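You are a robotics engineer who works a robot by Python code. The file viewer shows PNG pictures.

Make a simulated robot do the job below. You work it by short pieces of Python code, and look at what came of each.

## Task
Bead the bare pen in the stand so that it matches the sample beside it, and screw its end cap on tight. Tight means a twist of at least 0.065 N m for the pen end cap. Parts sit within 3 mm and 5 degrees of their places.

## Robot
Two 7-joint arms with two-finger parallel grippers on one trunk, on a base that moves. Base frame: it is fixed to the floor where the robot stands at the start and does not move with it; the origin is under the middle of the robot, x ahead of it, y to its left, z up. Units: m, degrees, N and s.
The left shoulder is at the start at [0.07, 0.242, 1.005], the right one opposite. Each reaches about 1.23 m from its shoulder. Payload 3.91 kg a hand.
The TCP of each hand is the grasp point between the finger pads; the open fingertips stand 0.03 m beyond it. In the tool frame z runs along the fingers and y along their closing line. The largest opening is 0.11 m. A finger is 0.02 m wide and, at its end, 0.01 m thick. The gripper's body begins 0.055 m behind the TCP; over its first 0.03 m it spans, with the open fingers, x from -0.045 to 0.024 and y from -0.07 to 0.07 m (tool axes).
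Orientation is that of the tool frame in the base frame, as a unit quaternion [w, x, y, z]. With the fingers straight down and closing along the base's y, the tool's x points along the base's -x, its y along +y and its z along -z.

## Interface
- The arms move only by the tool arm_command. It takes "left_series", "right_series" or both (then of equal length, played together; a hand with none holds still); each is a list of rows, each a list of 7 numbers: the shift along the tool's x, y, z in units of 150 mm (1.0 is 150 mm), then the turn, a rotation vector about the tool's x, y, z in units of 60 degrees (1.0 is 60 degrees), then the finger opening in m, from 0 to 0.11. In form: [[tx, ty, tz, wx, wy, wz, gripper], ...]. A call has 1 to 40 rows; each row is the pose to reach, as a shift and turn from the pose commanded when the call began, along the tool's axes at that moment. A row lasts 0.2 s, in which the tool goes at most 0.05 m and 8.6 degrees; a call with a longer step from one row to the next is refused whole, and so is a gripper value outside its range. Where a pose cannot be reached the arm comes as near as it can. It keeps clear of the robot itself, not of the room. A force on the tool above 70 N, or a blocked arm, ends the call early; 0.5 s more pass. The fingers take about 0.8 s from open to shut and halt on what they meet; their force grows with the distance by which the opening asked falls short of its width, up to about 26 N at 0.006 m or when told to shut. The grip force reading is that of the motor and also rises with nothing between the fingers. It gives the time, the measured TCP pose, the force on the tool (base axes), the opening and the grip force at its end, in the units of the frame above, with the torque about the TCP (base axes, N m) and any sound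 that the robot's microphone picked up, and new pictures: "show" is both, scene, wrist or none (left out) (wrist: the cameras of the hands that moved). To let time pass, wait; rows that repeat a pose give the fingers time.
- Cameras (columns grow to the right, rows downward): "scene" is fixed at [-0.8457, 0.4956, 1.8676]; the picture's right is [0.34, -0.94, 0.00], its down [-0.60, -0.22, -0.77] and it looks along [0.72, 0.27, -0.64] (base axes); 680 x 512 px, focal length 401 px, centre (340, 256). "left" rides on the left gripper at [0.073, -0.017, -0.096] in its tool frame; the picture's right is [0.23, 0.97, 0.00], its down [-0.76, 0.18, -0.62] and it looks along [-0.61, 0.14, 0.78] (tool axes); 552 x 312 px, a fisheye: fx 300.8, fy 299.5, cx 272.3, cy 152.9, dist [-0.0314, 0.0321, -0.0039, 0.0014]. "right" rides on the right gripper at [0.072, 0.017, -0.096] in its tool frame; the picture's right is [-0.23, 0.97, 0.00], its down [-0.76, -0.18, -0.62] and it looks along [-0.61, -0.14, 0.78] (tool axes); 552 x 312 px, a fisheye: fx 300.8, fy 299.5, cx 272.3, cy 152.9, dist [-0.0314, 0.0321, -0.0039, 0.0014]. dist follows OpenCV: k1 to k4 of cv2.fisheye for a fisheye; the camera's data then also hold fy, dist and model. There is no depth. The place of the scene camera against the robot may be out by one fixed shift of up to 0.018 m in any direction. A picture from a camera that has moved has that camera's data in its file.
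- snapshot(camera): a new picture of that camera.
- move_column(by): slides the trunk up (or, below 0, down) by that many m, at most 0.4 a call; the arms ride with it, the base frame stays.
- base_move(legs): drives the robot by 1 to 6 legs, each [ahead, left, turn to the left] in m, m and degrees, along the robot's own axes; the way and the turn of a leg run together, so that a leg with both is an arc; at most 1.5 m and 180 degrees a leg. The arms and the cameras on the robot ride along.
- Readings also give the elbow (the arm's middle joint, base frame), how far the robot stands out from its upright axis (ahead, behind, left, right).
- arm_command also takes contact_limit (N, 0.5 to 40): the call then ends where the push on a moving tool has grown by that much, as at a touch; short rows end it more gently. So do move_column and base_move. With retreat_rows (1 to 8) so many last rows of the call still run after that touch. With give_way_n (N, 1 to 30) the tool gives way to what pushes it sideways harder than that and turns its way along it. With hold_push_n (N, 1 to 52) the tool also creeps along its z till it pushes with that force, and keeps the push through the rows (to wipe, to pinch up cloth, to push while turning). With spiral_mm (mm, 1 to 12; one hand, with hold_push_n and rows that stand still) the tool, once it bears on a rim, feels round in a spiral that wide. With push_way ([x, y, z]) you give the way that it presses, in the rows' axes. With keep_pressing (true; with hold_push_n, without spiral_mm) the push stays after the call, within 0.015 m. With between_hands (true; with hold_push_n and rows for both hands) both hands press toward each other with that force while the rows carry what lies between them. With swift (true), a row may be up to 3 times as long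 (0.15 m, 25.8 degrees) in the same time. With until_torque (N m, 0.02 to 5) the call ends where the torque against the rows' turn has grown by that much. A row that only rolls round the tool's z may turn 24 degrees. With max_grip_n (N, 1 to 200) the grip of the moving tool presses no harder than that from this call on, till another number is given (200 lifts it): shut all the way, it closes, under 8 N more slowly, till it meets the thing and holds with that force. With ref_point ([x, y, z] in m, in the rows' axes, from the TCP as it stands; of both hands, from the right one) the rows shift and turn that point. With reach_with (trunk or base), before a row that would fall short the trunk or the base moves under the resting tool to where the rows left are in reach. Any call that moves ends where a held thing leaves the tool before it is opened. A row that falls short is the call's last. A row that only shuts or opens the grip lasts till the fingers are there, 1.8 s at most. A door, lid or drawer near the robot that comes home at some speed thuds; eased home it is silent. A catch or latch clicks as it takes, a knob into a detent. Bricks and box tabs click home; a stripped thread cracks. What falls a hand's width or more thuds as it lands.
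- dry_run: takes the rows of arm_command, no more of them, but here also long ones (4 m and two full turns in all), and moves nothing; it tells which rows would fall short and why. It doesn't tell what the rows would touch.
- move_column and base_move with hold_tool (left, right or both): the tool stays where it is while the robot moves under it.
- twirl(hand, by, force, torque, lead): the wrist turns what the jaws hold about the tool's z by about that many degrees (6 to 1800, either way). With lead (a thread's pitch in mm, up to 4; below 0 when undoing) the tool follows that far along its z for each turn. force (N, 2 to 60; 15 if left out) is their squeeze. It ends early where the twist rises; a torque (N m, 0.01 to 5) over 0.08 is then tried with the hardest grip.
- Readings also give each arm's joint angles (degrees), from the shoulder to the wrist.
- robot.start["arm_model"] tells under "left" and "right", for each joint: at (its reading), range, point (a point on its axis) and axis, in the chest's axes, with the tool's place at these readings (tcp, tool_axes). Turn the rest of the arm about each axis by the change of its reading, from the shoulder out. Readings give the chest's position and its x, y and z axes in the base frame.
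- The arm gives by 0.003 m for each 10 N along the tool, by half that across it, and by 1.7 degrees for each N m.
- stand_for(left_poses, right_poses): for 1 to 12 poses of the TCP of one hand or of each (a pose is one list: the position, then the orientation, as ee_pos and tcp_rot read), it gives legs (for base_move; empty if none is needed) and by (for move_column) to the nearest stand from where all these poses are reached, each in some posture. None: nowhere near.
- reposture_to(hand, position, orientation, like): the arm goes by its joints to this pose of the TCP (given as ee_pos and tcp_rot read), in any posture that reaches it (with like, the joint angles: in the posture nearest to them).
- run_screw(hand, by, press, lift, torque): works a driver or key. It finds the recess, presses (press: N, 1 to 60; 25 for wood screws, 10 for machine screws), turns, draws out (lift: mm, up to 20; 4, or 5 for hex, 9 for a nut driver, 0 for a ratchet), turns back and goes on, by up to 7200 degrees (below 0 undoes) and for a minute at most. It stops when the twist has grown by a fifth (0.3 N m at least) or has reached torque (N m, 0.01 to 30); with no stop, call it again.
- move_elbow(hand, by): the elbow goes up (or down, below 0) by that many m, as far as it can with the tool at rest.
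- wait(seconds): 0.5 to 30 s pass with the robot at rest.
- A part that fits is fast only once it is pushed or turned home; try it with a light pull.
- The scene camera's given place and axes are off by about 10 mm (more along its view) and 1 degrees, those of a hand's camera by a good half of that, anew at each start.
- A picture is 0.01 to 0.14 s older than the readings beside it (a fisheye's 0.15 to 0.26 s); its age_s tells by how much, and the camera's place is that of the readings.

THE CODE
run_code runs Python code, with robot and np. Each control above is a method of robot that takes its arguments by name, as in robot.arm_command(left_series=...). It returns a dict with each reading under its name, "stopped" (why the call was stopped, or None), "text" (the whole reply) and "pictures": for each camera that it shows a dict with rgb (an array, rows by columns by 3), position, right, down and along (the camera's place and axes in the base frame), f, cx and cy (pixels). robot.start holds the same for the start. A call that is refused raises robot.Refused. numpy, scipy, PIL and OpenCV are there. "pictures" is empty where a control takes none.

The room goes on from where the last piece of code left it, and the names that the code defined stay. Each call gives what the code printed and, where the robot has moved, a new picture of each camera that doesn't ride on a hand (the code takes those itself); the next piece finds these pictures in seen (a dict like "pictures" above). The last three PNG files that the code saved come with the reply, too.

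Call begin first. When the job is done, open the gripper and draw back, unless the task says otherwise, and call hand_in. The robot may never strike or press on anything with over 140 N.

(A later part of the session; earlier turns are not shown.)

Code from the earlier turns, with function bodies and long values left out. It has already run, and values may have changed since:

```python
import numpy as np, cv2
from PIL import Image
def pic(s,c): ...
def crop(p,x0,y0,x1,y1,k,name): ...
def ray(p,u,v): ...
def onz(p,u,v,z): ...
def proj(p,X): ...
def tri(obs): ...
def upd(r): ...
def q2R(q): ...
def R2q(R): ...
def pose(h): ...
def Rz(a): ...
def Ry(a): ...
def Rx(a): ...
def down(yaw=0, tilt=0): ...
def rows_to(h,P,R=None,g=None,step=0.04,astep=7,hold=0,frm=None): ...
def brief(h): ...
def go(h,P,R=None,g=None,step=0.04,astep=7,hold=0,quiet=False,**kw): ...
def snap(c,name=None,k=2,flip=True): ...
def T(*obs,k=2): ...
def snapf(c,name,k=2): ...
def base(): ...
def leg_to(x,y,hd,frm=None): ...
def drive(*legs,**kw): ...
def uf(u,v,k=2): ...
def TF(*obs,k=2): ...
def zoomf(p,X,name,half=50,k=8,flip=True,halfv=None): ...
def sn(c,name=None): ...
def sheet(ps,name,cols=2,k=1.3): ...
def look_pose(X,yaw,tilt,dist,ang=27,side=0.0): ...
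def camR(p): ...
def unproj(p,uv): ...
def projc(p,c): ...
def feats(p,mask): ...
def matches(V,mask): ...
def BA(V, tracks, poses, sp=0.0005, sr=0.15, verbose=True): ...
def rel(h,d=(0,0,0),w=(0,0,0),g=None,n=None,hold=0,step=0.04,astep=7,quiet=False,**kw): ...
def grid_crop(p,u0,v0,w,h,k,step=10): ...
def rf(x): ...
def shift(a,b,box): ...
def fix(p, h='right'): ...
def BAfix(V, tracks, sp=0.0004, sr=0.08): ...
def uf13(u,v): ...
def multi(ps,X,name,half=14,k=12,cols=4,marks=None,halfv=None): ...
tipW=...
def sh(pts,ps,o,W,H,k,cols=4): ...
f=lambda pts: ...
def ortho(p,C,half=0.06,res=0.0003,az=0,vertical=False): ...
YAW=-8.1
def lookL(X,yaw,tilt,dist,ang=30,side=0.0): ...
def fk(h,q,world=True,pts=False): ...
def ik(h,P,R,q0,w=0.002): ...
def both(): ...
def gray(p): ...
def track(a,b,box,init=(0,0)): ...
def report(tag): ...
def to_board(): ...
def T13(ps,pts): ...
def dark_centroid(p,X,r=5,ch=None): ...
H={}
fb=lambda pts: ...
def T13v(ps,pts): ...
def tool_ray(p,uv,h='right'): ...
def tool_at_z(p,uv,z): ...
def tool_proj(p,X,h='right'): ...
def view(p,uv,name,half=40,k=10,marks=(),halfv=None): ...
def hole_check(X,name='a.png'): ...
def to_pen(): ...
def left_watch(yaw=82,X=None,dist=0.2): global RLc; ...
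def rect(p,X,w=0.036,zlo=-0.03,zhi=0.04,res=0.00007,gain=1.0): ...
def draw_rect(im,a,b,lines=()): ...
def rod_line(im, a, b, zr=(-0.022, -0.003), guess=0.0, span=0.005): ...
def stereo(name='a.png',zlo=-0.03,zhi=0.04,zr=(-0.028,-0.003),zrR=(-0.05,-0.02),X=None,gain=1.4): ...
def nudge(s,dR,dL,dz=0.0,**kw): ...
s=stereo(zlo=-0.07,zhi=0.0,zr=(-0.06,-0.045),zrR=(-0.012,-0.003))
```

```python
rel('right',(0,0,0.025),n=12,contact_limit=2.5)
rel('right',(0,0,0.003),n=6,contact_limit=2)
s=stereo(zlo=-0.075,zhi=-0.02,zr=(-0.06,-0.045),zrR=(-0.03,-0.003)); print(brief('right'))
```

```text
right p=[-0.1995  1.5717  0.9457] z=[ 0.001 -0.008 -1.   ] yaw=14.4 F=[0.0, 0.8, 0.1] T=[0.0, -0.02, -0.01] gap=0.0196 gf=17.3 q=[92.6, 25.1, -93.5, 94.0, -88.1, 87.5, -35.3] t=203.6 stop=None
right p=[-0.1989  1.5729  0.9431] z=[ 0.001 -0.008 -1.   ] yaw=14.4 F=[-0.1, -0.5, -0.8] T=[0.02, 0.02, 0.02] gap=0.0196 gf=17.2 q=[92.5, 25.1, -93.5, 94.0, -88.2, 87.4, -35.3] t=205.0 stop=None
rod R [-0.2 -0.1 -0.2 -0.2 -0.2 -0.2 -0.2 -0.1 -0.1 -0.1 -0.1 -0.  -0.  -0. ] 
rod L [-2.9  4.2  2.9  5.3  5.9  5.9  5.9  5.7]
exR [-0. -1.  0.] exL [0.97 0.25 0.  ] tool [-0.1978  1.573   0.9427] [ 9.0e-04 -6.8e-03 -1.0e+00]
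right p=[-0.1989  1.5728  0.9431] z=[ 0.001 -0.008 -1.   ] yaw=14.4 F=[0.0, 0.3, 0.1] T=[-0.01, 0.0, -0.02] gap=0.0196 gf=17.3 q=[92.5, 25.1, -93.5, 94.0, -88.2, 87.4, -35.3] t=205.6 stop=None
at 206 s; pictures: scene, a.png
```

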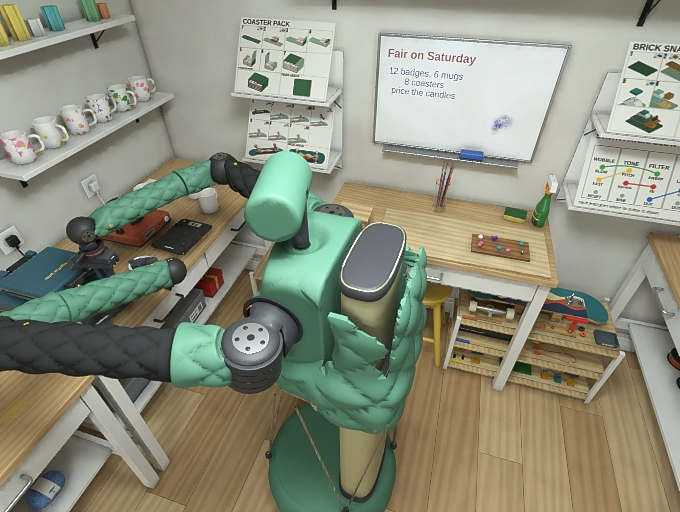

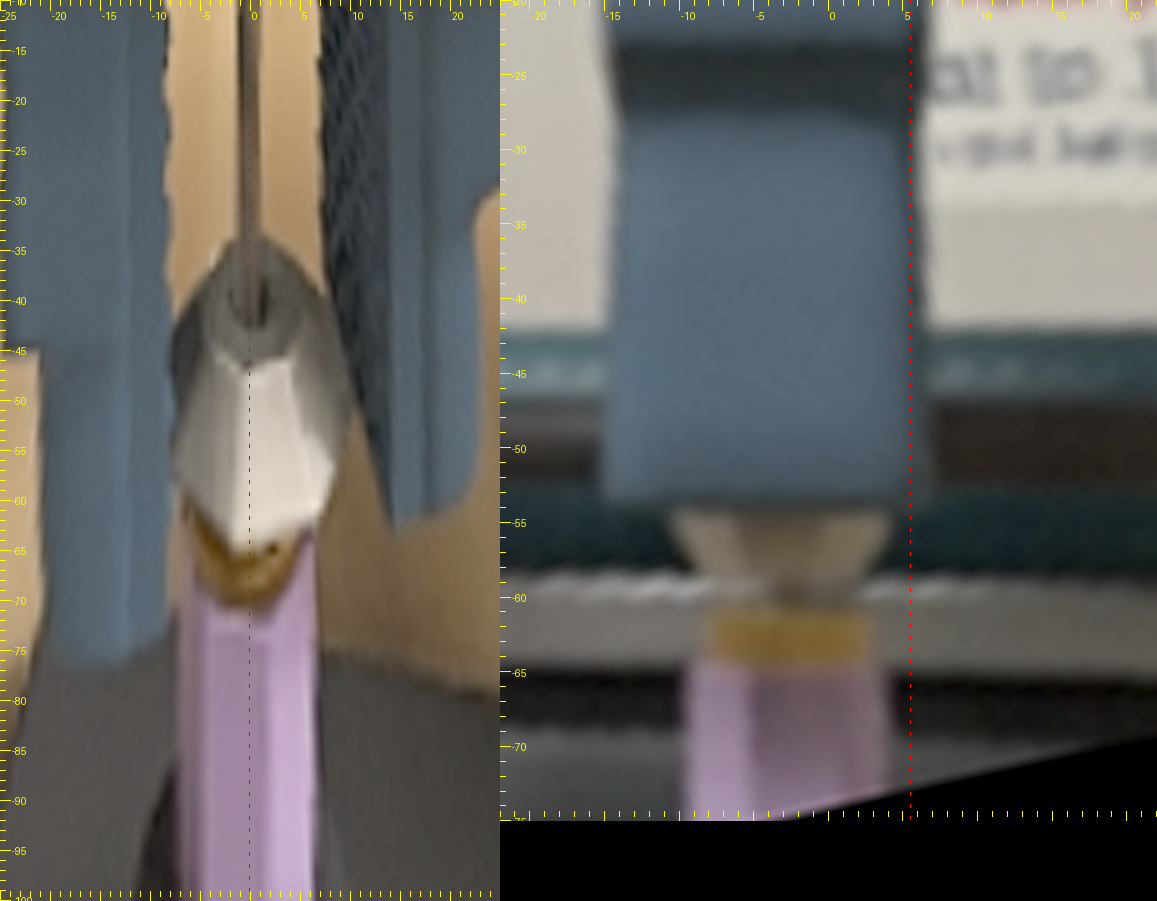

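```python
rel('right',(0,0,0.0012),n=3,contact_limit=2)
rel('right',g=0.034,hold=2)
s=stereo('b.png',zlo=-0.075,zhi=-0.02,zr=(-0.06,-0.045),zrR=(-0.03,-0.003))
rel('right',(0,0,-0.08),step=0.015,contact_limit=4)
r_,l_=both()
Image.fromarray(l_['rgb'][::-1,::-1]).resize((1104,624),Image.BICUBIC).save('a.png')
print(proj(fix(r_),tipW)); view(r_,(266,85),'c.png',half=35,halfv=40,k=10,marks=[proj(fix(r_),tipW)]);
```

```text
right p=[-0.2     1.5716  0.9419] z=[ 0.001 -0.008 -1.   ] yaw=14.4 F=[0.7, -0.9, 0.8] T=[0.02, 0.0, 0.03] gap=0.0196 gf=17.5 q=[92.4, 25.1, -93.6, 93.9, -88.3, 87.3, -35.4] t=206.8 stop=stopped in row 3 (right hand): the force on the tool changed by as much as was asked; the commanded pose now lies on the row's line, as far along as the tool got
right p=[-0.2001  1.5717  0.9416] z=[ 0.001 -0.01  -1.   ] yaw=14.4 F=[0.9, 0.2, -0.7] T=[-0.01, 0.03, 0.01] gap=0.0343 gf=0.1 q=[92.4, 25.1, -93.6, 93.9, -88.2, 87.3, -35.4] t=208.2 stop=None
rod R [ 0.6  0.7  0.7  0.6  0.6  0.5  0.6  0.6  0.7  0.7  0.6 -2.  -2.  -2. ] 
rod L [-4.2  4.5  5.1  5.9  5.9  5.9  5.9  5.9]
exR [ 0.01 -1.    0.  ] exL [0.97 0.25 0.  ] tool [-0.1989  1.5721  0.941 ] [ 0.0011 -0.0082 -1.    ]
right p=[-0.1999  1.5727  1.0219] z=[ 0.001 -0.008 -1.   ] yaw=14.4 F=[0.1, 0.2, 0.6] T=[0.01, -0.01, 0.01] gap=0.0343 gf=0.1 q=[96.4, 25.0, -90.4, 93.4, -84.3, 91.9, -35.6] t=212.3 stop=None
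[268.61637871 101.5990283 ]
at 213 s; pictures: scene, b.png, a.png, c.png
```

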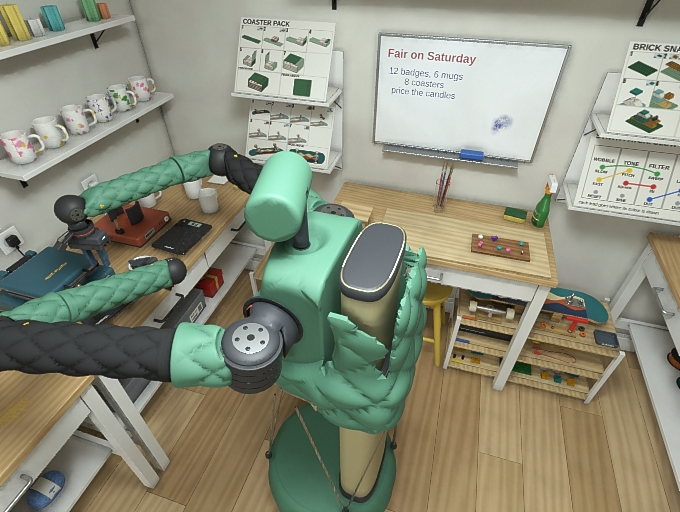

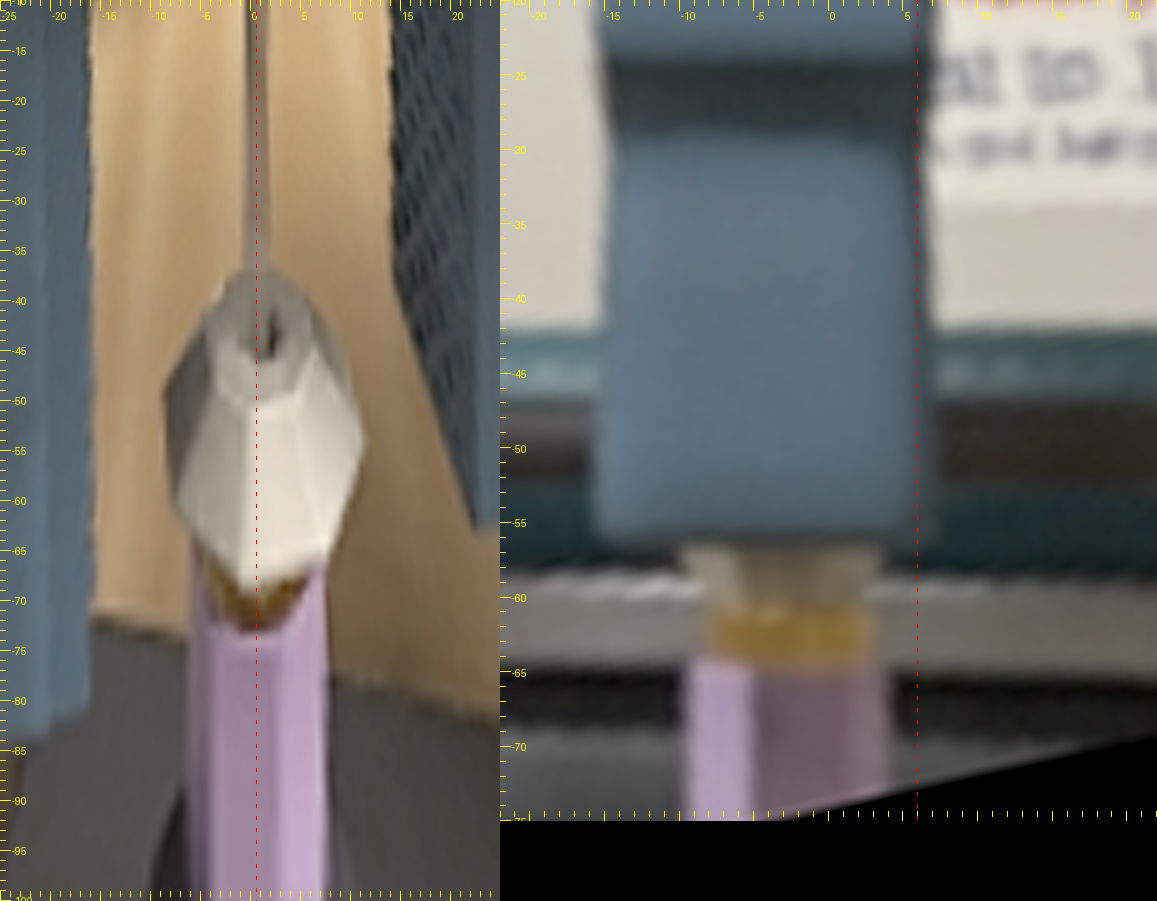

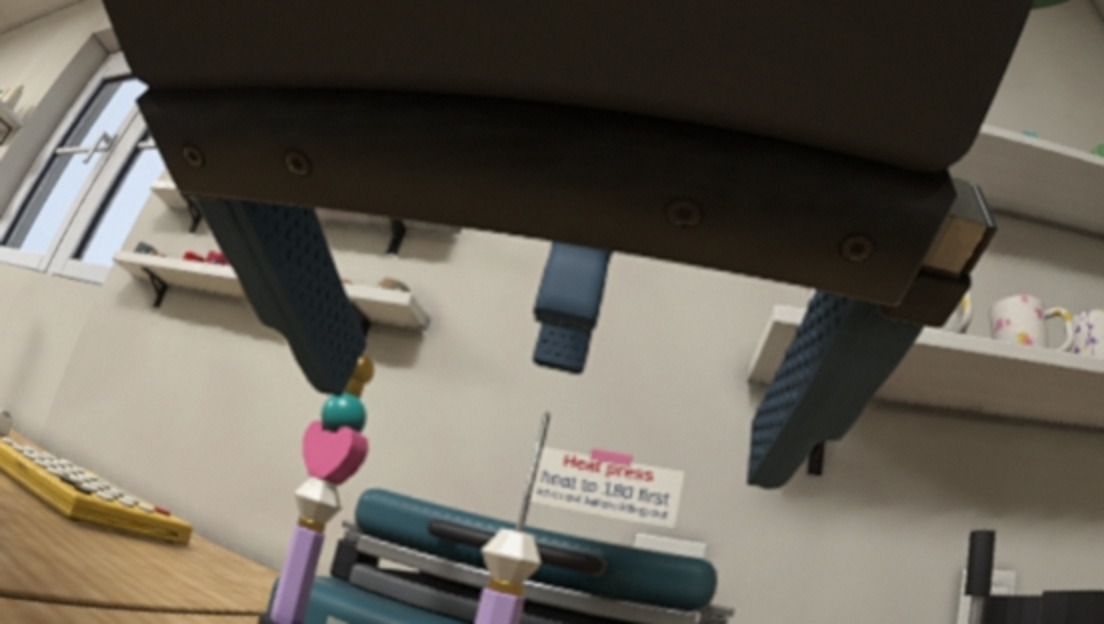

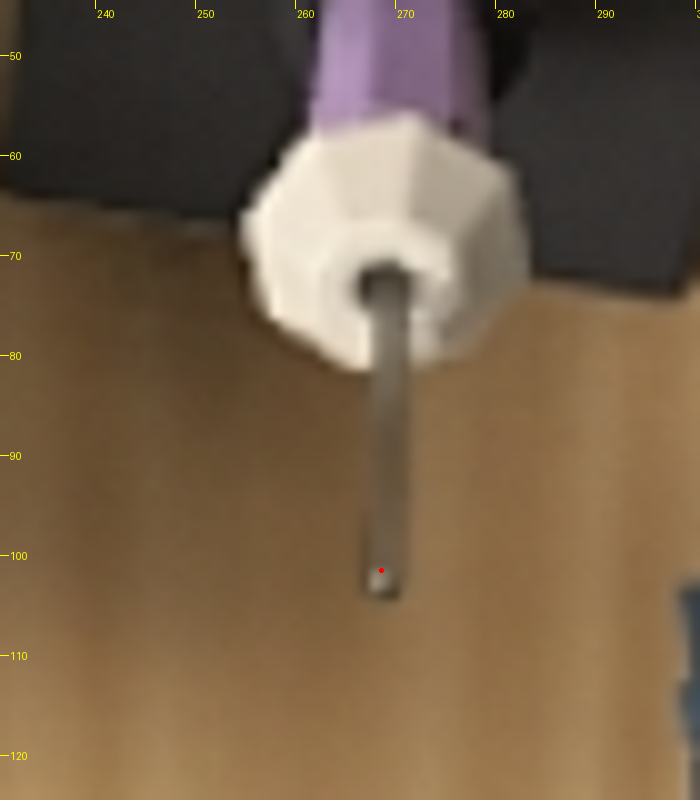

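```python
to_board()
YH=-15.0
go('right',[0.564,0.393,0.95],down(YH),g=0.03)
go('right',[H['heart'][0],H['heart'][1],0.89],down(YH),step=0.015)
p,t=hole_check(H['heart'])
P,R=p['tool']
Image.fromarray(ortho(p,[H['heart'][0],H['heart'][1],0.843],0.025,0.00007,az=YH)).save('b.png')
```

```text
left p=[-0.1823  1.4667  1.0225] z=[ 0.133  0.958 -0.255] yaw=82.1 F=[1.2, 0.6, 0.4] T=[0.01, -0.02, 0.0] gap=0.1099 gf=0.0 q=[103.8, 30.8, -113.3, 132.2, 11.8, -86.3, 109.3] t=214.4 stop=None
left p=[-0.5521  1.4506  1.1717] z=[ 0.135  0.955 -0.263] yaw=82.0 F=[-1.2, 0.3, 0.5] T=[-0.03, -0.01, 0.02] gap=0.1099 gf=0.0 q=[127.2, 81.4, -117.6, 137.0, 32.5, -48.9, 73.1] t=217.6 stop=None
right p=[-0.1992  1.5697  1.1304] z=[ 0.003 -0.01  -1.   ] yaw=14.4 F=[-0.8, 0.4, 0.1] T=[0.01, 0.02, 0.0] gap=0.0343 gf=0.2 q=[102.4, 24.5, -87.2, 90.9, -78.6, 97.7, -36.7] t=219.2 stop=None
right p=[-0.031   1.4007  1.1477] z=[-0.     0.006 -1.   ] yaw=90.5 F=[-0.4, -0.2, -0.4] T=[-0.03, -0.05, -0.02] gap=0.0343 gf=0.1 q=[100.0, 47.3, -78.4, 119.4, -75.0, 102.7, -105.7] t=222.0 stop=None
base [-0.1809  0.4775 90.1   ] None [0.722, 0.27, 0.861, 0.699] 224.6
base [-0.1807  0.478  -0.9   ] None [0.722, 0.27, 0.86, 0.7] 228.7
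base [-0.0814  0.4835  0.4   ] None [0.723, 0.27, 0.861, 0.699] 230.7
right p=[0.5647 0.3936 0.9488] z=[ 0.004  0.001 -1.   ] yaw=-14.9 F=[0.4, -0.7, -0.7] T=[0.01, -0.01, 0.0] gap=0.0305 gf=0.1 q=[88.1, 41.9, -87.6, 120.1, -91.3, 91.2, -86.5] t=232.3 stop=None
right p=[0.5619 0.3931 0.8917] z=[ 0.     0.002 -1.   ] yaw=-15.1 F=[0.5, 0.3, 0.4] T=[0.04, 0.02, -0.01] gap=0.0305 gf=0.0 q=[85.3, 41.8, -90.8, 119.9, -95.5, 88.1, -86.4] t=233.6 stop=None
pred [268.6 106.8] seen [268.7 105.9  22.9] in tool [-0.68  0.8  51.01] tool z axis [ 1.0e-04  1.4e-03 -1.0e+00]
at 234 s; pictures: scene, a.png, b.png
```

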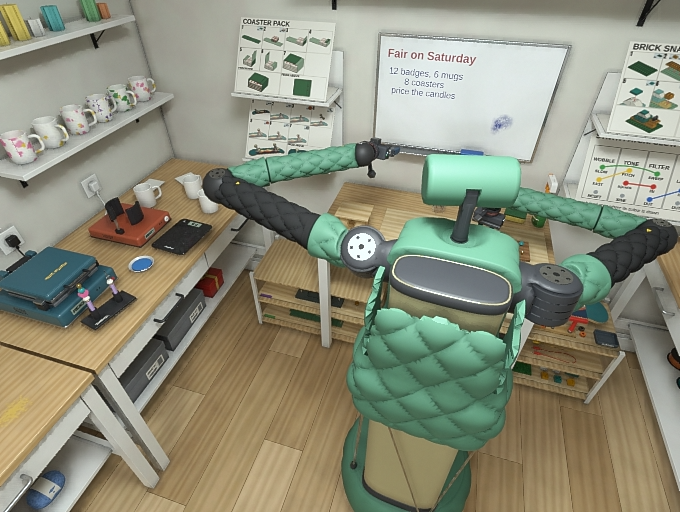

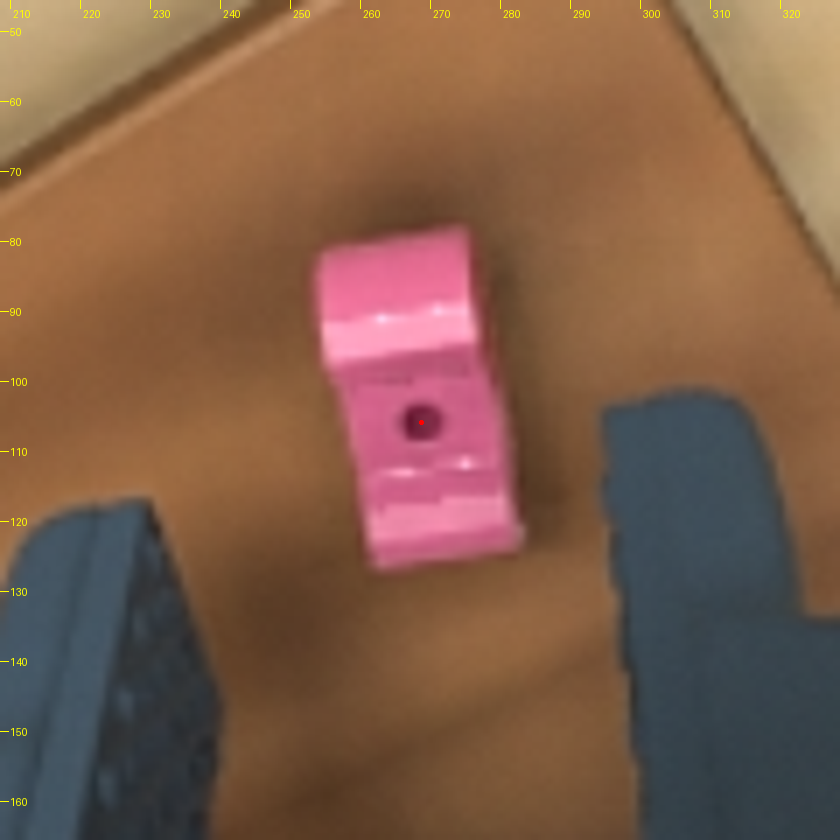

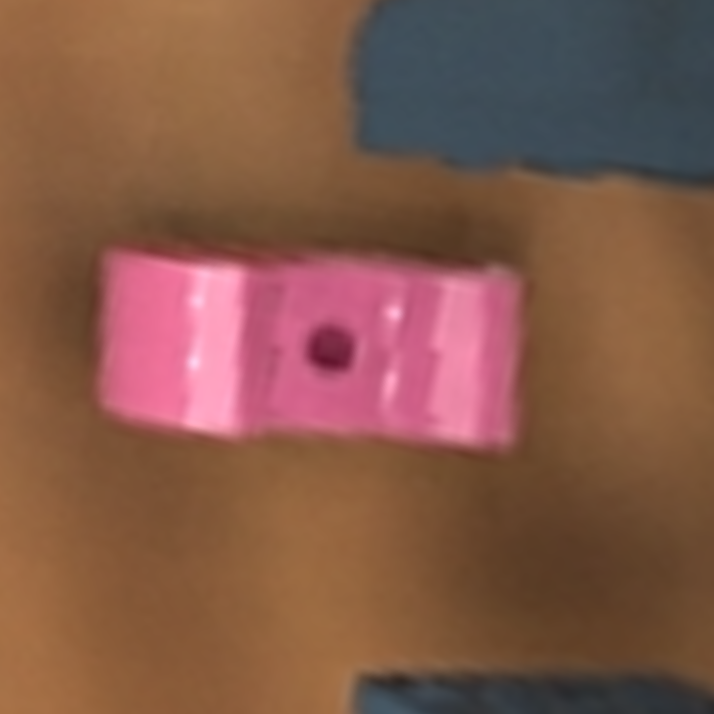

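```python
rel('right',(-0.0007,0.0006,0.0355),w=(0,0,2),step=0.005,contact_limit=4)
p,t=hole_check(H['heart'])
```

```text
right p=[0.5652 0.3941 0.8552] z=[-0.005 -0.003 -1.   ] yaw=-17.0 F=[0.5, -0.3, 0.6] T=[0.01, 0.0, 0.03] gap=0.0305 gf=0.0 q=[82.8, 41.4, -92.1, 118.8, -98.2, 86.7, -84.9] t=236.7 stop=None
pred [264.4 141.7] seen [265.7 140.9  32.4] in tool [ 1.89  0.26 14.71] tool z axis [-0.0041 -0.0031 -1.    ]
at 237 s; pictures: scene, a.png
```

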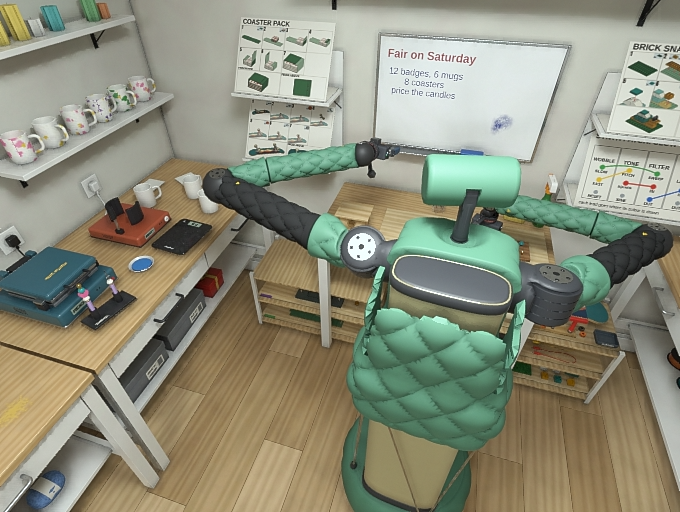

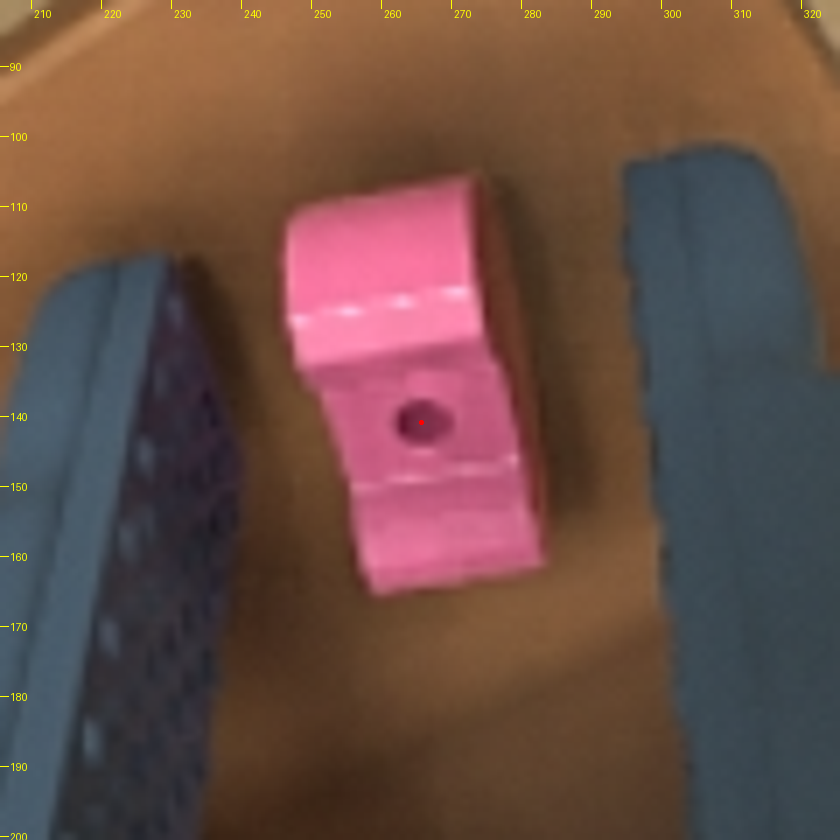

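```python
rel('right',(0.0013,0.0,0.0))
p,t=hole_check(H['heart'],None)
rel('right',g=0.018,hold=1)
rel('right',g=0.0,hold=3,max_grip_n=6)
rel('right',g=0.0,hold=3,max_grip_n=18)
p,t=hole_check(H['heart'],'a.png'); tH=t
rel('right',(0,0,-0.015),step=0.002,contact_limit=5)
rel('right',(0,0,-0.08),step=0.03)
p=sn('right'); view(p,(266,140),'b.png',half=60,k=7);
```

```text
right p=[0.5639 0.3938 0.8552] z=[-0.005 -0.003 -1.   ] yaw=-17.0 F=[0.6, -0.6, 0.3] T=[-0.01, 0.02, 0.01] gap=0.0305 gf=0.0 q=[82.8, 41.5, -92.1, 119.0, -98.3, 86.7, -84.7] t=237.7 stop=None
pred [266.5 145.2] seen [266.4 142.8  31. ] in tool [ 1.09  0.39 14.24] tool z axis [-0.0053 -0.0042 -1.    ]
right p=[0.5639 0.3924 0.856 ] z=[-0.002 -0.002 -1.   ] yaw=-17.0 F=[0.3, -0.2, -0.2] T=[-0.01, -0.01, 0.03] gap=0.0182 gf=0.2 q=[82.8, 41.5, -92.1, 119.1, -98.4, 86.7, -84.6] t=239.0 stop=None
right p=[0.5623 0.3941 0.8553] z=[-0.003 -0.008 -1.   ] yaw=-17.2 F=[0.1, 0.3, -1.0] T=[-0.03, -0.05, -0.02] gap=0.0116 gf=9.1 q=[82.8, 41.4, -92.1, 119.0, -98.3, 86.8, -84.7] t=240.6 stop=None
right p=[0.5619 0.3938 0.8557] z=[-0.002 -0.002 -1.   ] yaw=-17.0 F=[0.5, 0.4, -0.6] T=[0.02, -0.01, -0.02] gap=0.0114 gf=16.1 q=[82.8, 41.6, -92.0, 119.1, -98.3, 86.6, -84.7] t=241.5 stop=None
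pred [266.2 145.3] seen [265.  143.2  27.7] in tool [ 0.32 -0.44 15.21] tool z axis [-0.0026 -0.001  -1.    ]
right p=[0.5637 0.3929 0.8718] z=[-0.002 -0.002 -1.   ] yaw=-17.0 F=[-0.3, 0.9, 0.5] T=[0.01, -0.01, 0.02] gap=0.0114 gf=16.3 q=[83.6, 41.6, -91.2, 119.3, -97.2, 87.5, -84.7] t=244.1 stop=None
right p=[0.5656 0.3935 0.9492] z=[-0.002 -0.002 -1.   ] yaw=-17.0 F=[0.1, 0.0, -0.6] T=[-0.04, 0.0, 0.0] gap=0.0114 gf=16.1 q=[87.9, 41.8, -87.7, 119.8, -91.1, 91.5, -84.6] t=245.2 stop=None
at 246 s; pictures: scene, a.png, b.png
```

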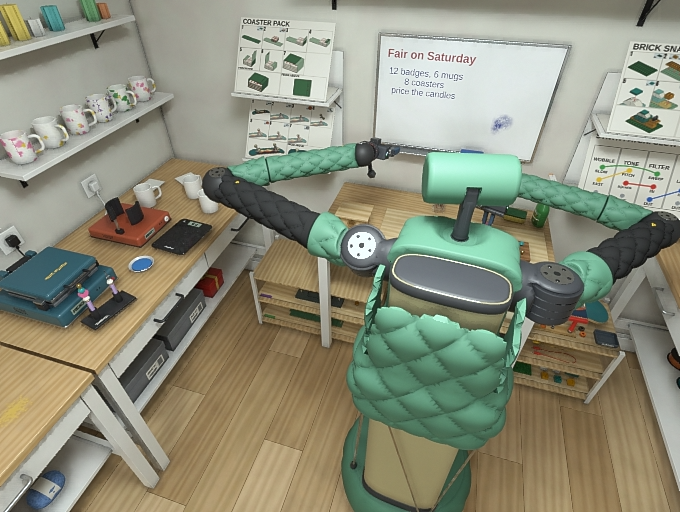

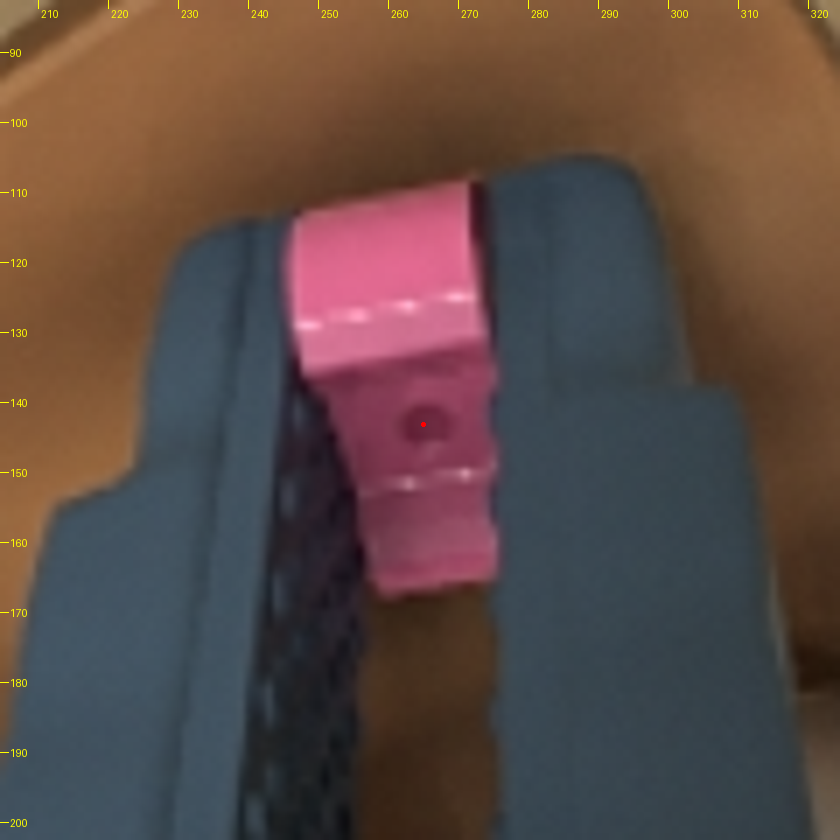

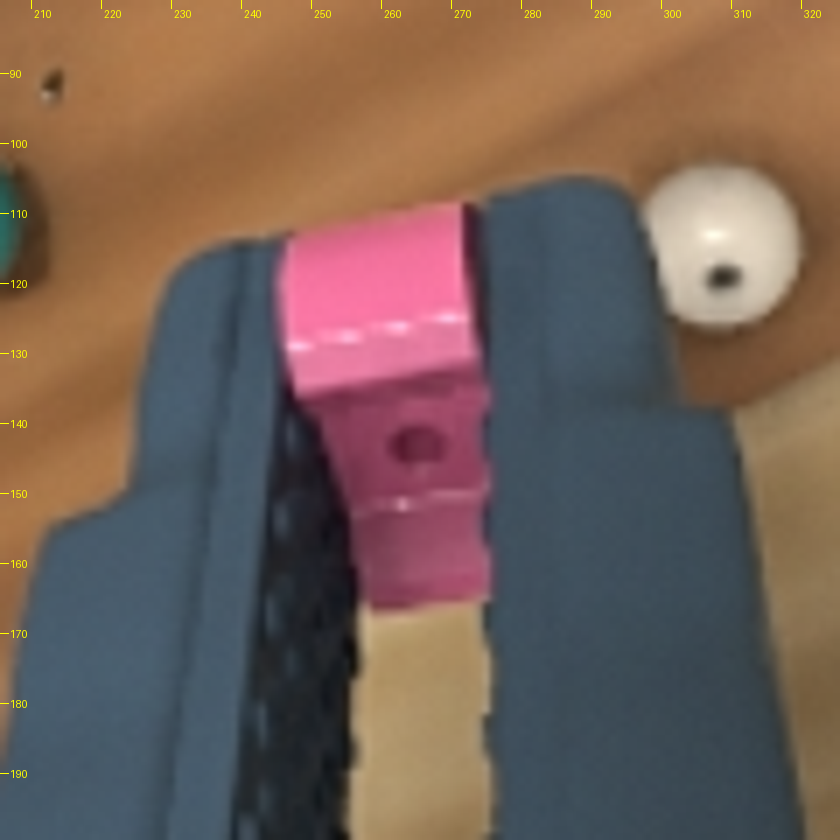

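```python
go('right',[0.55,0.32,1.15],down(-70))
to_pen()
go('right',[tipW[0],tipW[1],1.10],down(YAW))
left_watch(82)
go('right',[tipW[0],tipW[1],1.03],down(YAW),step=0.02)
go('right',[tipW[0],tipW[1],1.009],down(YAW),step=0.005,contact_limit=3)
s=stereo(zlo=-0.025,zhi=0.035,zr=(-0.02,-0.005),zrR=(-0.035,-0.012))
```

```text
right p=[0.5499 0.3209 1.1501] z=[ 0.    -0.003 -1.   ] yaw=-69.8 F=[0.5, 0.1, 0.4] T=[-0.01, 0.01, 0.0] gap=0.0114 gf=16.0 q=[102.1, 48.2, -80.2, 119.1, -74.0, 102.1, -36.4] t=247.7 stop=None
base [-0.1809  0.4777 -0.2   ] None [0.723, 0.27, 0.861, 0.704] 249.4
base [-0.1841  0.4808 89.3   ] None [0.722, 0.27, 0.86, 0.705] 253.7
base [-0.1802  0.7701 89.7   ] None [0.722, 0.27, 0.861, 0.705] 256.6
right p=[-0.1987  1.5706  1.1011] z=[ 0.     0.004 -1.   ] yaw=-7.9 F=[0.0, -0.4, 0.6] T=[-0.01, 0.0, 0.02] gap=0.0114 gf=16.1 q=[99.5, 23.8, -86.0, 91.0, -81.7, 97.2, -14.2] t=259.0 stop=None
left p=[-0.2097  1.4562  1.019 ] z=[ 0.132  0.957 -0.257] yaw=82.2 F=[0.2, -1.0, -0.3] T=[-0.01, 0.01, 0.0] gap=0.1099 gf=0.0 q=[103.8, 35.3, -114.1, 135.0, 10.4, -85.4, 108.7] t=262.2 stop=None
left p=[-0.2027  1.4926  0.9651] z=[ 0.139  0.955 -0.261] yaw=81.6 F=[-0.5, -0.3, -0.2] T=[-0.03, -0.02, -0.01] gap=0.1099 gf=0.0 q=[99.9, 33.6, -116.9, 129.0, 5.2, -81.7, 110.0] t=263.2 stop=None
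right p=[-0.1999  1.5719  1.0302] z=[-0.004  0.    -1.   ] yaw=-8.4 F=[0.1, -0.1, -0.3] T=[0.0, 0.03, 0.0] gap=0.0114 gf=16.0 q=[95.2, 24.2, -88.0, 92.6, -85.4, 93.4, -13.0] t=264.6 stop=None
right p=[-0.1989  1.5747  1.0098] z=[-0.004  0.    -1.   ] yaw=-8.4 F=[0.0, 0.3, 0.9] T=[0.04, -0.01, 0.01] gap=0.0114 gf=16.4 q=[94.1, 24.2, -88.7, 92.6, -86.5, 92.3, -13.2] t=266.3 stop=None
rod R [ 0.9  0.6  0.7 -1.7  0.9  0.8  0.7  0.7  0.6  0.6  0.6  0.5] 
rod L [-1.8 -1.5 -1.4 -1.8 -0.7 -1.7 -1.5 -1.6]
exR [-0.4  -0.92  0.  ] exL [ 1.   -0.01  0.  ] tool [-0.1979  1.5742  1.0097] [-6.1e-03 -8.0e-04 -1.0e+00]
at 267 s; pictures: scene, a.png
```

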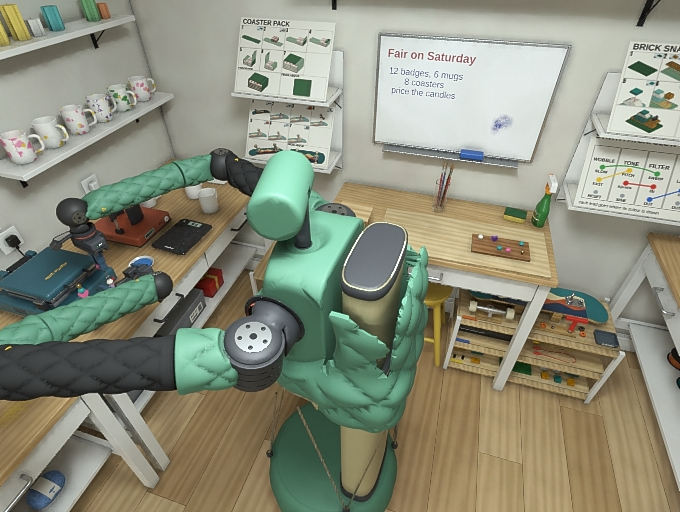

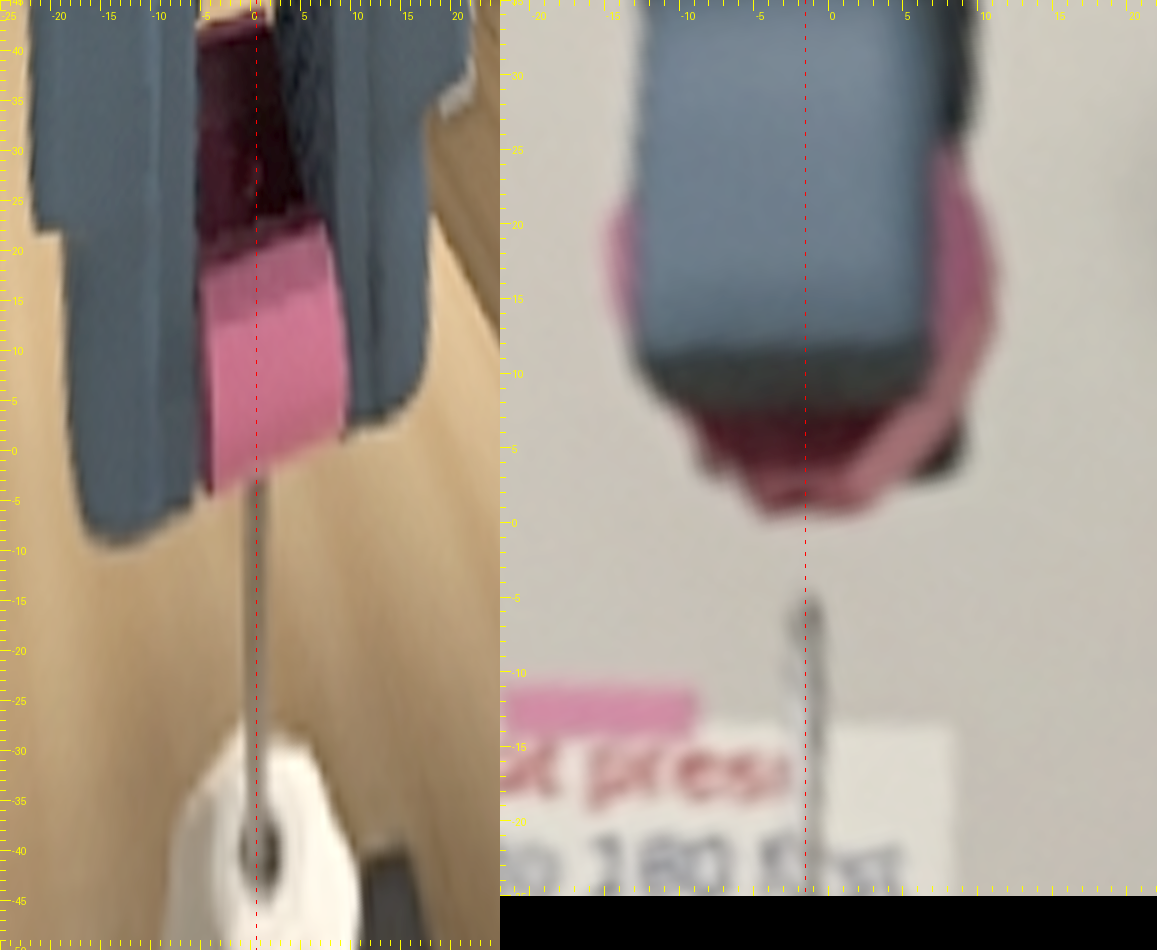

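```python
def lat(s,uv,X=None):
    X=tipW if X is None else X
    o,d=ray(s['r'],*uv); n=np.array([-s['exR'][1],s['exR'][0],0]); t=((X-o)@n)/(d@n); Y=o+t*d-X
    return np.round([Y@s['exR']*1e3,Y[2]*1e3],2)
hp=(265.1,143.0)
print(lat(s,hp),s['xR']*1e3)
dR=s['xR']*1e3-lat(s,hp)[0]
nudge(s,dR,0.15,-4)
s=stereo(zlo=-0.025,zhi=0.03,zr=(-0.02,-0.005),zrR=(-0.026,-0.008),gain=1.8); print(lat(s,hp),s['xR']*1e3)
```

```text
[-0.87 27.45] 0.6499999999998434
move [ 0.13 -1.72]
right p=[-0.1981  1.5724  1.005 ] z=[-0.004  0.    -1.   ] yaw=-8.4 F=[-0.2, 0.2, 0.4] T=[0.0, -0.03, 0.0] gap=0.0114 gf=15.6 q=[93.9, 24.4, -88.8, 93.1, -86.7, 92.1, -12.9] t=267.6 stop=None
rod R [-0.2 -0.3 -0.3 -0.  -0.  -0.1 -0.1 -0.  -0. ] 
rod L [-1.8 -1.5 -2.  -1.6 -1.4 -1.6 -1.5 -1.6]
exR [-0.38 -0.92  0.  ] exL [ 1.   -0.01  0.  ] tool [-0.1975  1.5722  1.0051] [-0.0058 -0.0011 -1.    ]
[ 0.76 24.51] -0.10000000000015205
at 268 s; pictures: scene, a.png
```

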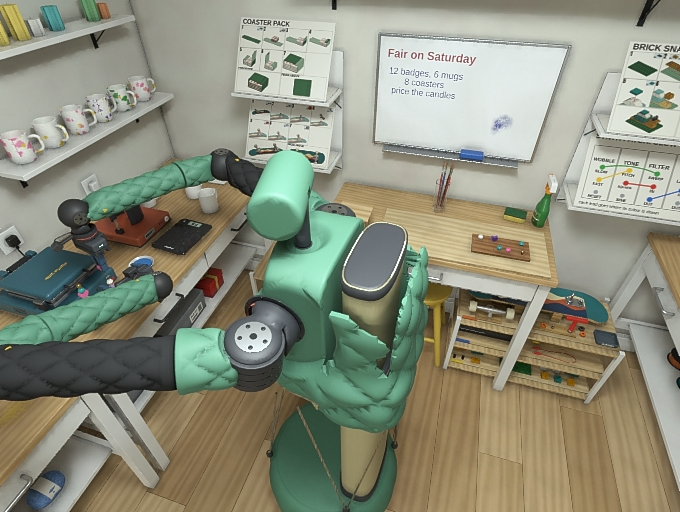

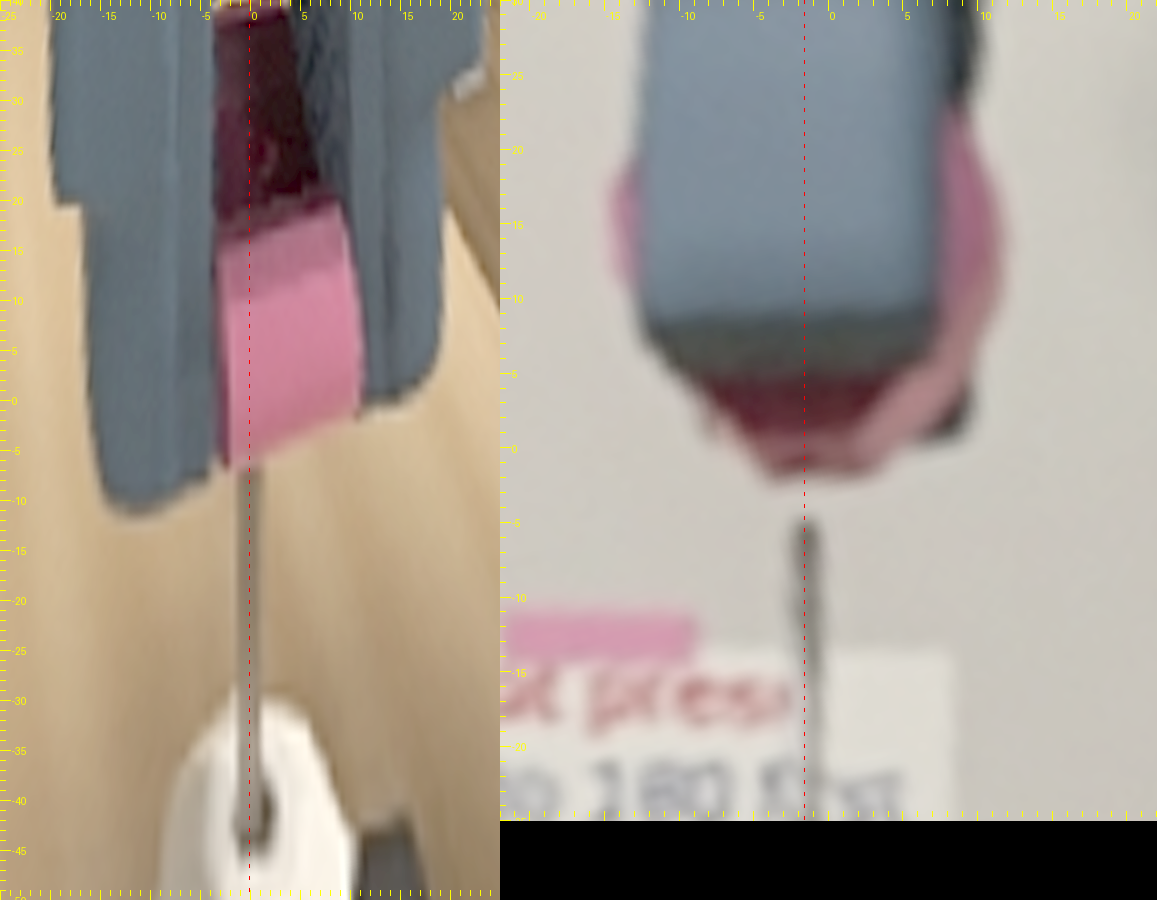

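```python
nudge(s,-0.65,-0.15,-0.7)
s=stereo(zlo=-0.025,zhi=0.03,zr=(-0.02,-0.005),zrR=(-0.026,-0.008),gain=1.8); print(lat(s,hp),s['xR']*1e3)
```

```text
move [-0.14  0.76]
right p=[-0.1975  1.5734  1.0056] z=[-0.004  0.    -1.   ] yaw=-8.4 F=[0.4, 0.7, 0.3] T=[0.0, 0.02, -0.01] gap=0.0114 gf=15.9 q=[93.8, 24.4, -88.8, 93.0, -86.7, 92.1, -13.0] t=268.6 stop=None
rod R [-0.3 -0.4 -0.4 -0.4 -0.4 -0.4 -0.5 -0.3 -0.3] 
rod L [-1.9 -1.6 -2.  -1.7 -1.4 -1.6 -1.5 -1.6]
exR [-0.4  -0.92  0.  ] exL [ 1.   -0.01  0.  ] tool [-0.1966  1.5729  1.0056] [-5.6e-03 -8.0e-04 -1.0e+00]
[-0.29 25.74] -0.40000000000015024
at 269 s; pictures: scene, a.png
```

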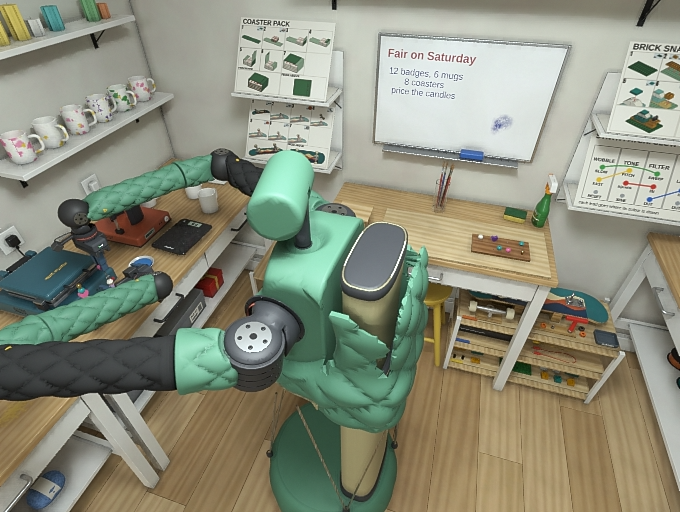

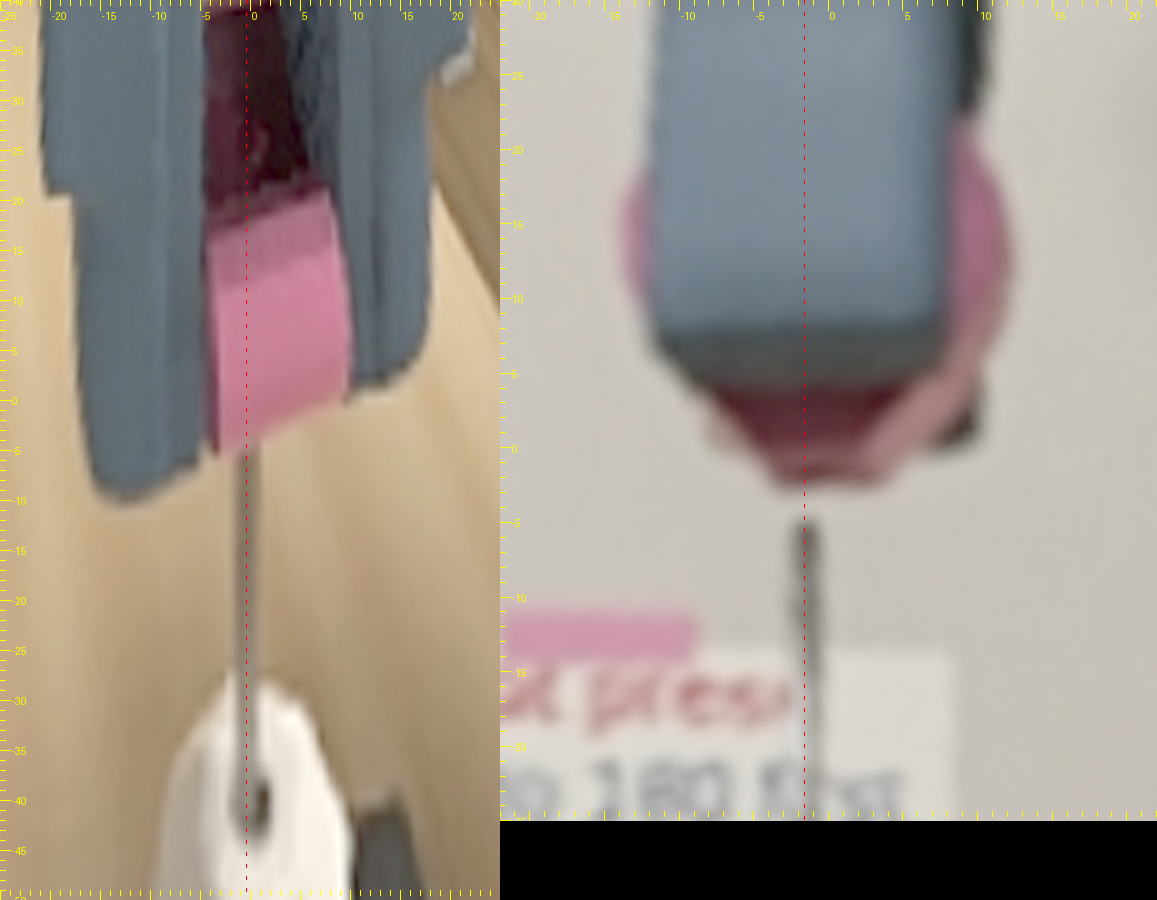

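```python
nudge(s,0.0,-0.7,-0.3)
s=stereo(zlo=-0.025,zhi=0.03,zr=(-0.02,-0.005),zrR=(-0.026,-0.008),gain=1.8); print(lat(s,hp),s['xR']*1e3)
```

```text
move [-0.7  0.3]
right p=[-0.1989  1.5726  1.0049] z=[-0.004  0.    -1.   ] yaw=-8.4 F=[0.2, 0.8, -0.6] T=[0.01, 0.03, 0.0] gap=0.0114 gf=15.6 q=[93.8, 24.3, -88.8, 93.0, -86.8, 92.1, -12.9] t=269.6 stop=None
rod R [-0.2 -0.2 -0.1 -0.  -0.   0.1  0.1 -0.  -0. ] 
rod L [-1.8 -3.  -2.  -1.6 -1.4 -1.6 -1.5 -1.5]
exR [-0.39 -0.92  0.  ] exL [ 1.   -0.01  0.  ] tool [-0.1978  1.5725  1.0049] [-5.8e-03 -6.0e-04 -1.0e+00]
[ 0.58 23.68] -1.5265566588595902e-13
at 270 s; pictures: scene, a.png
```

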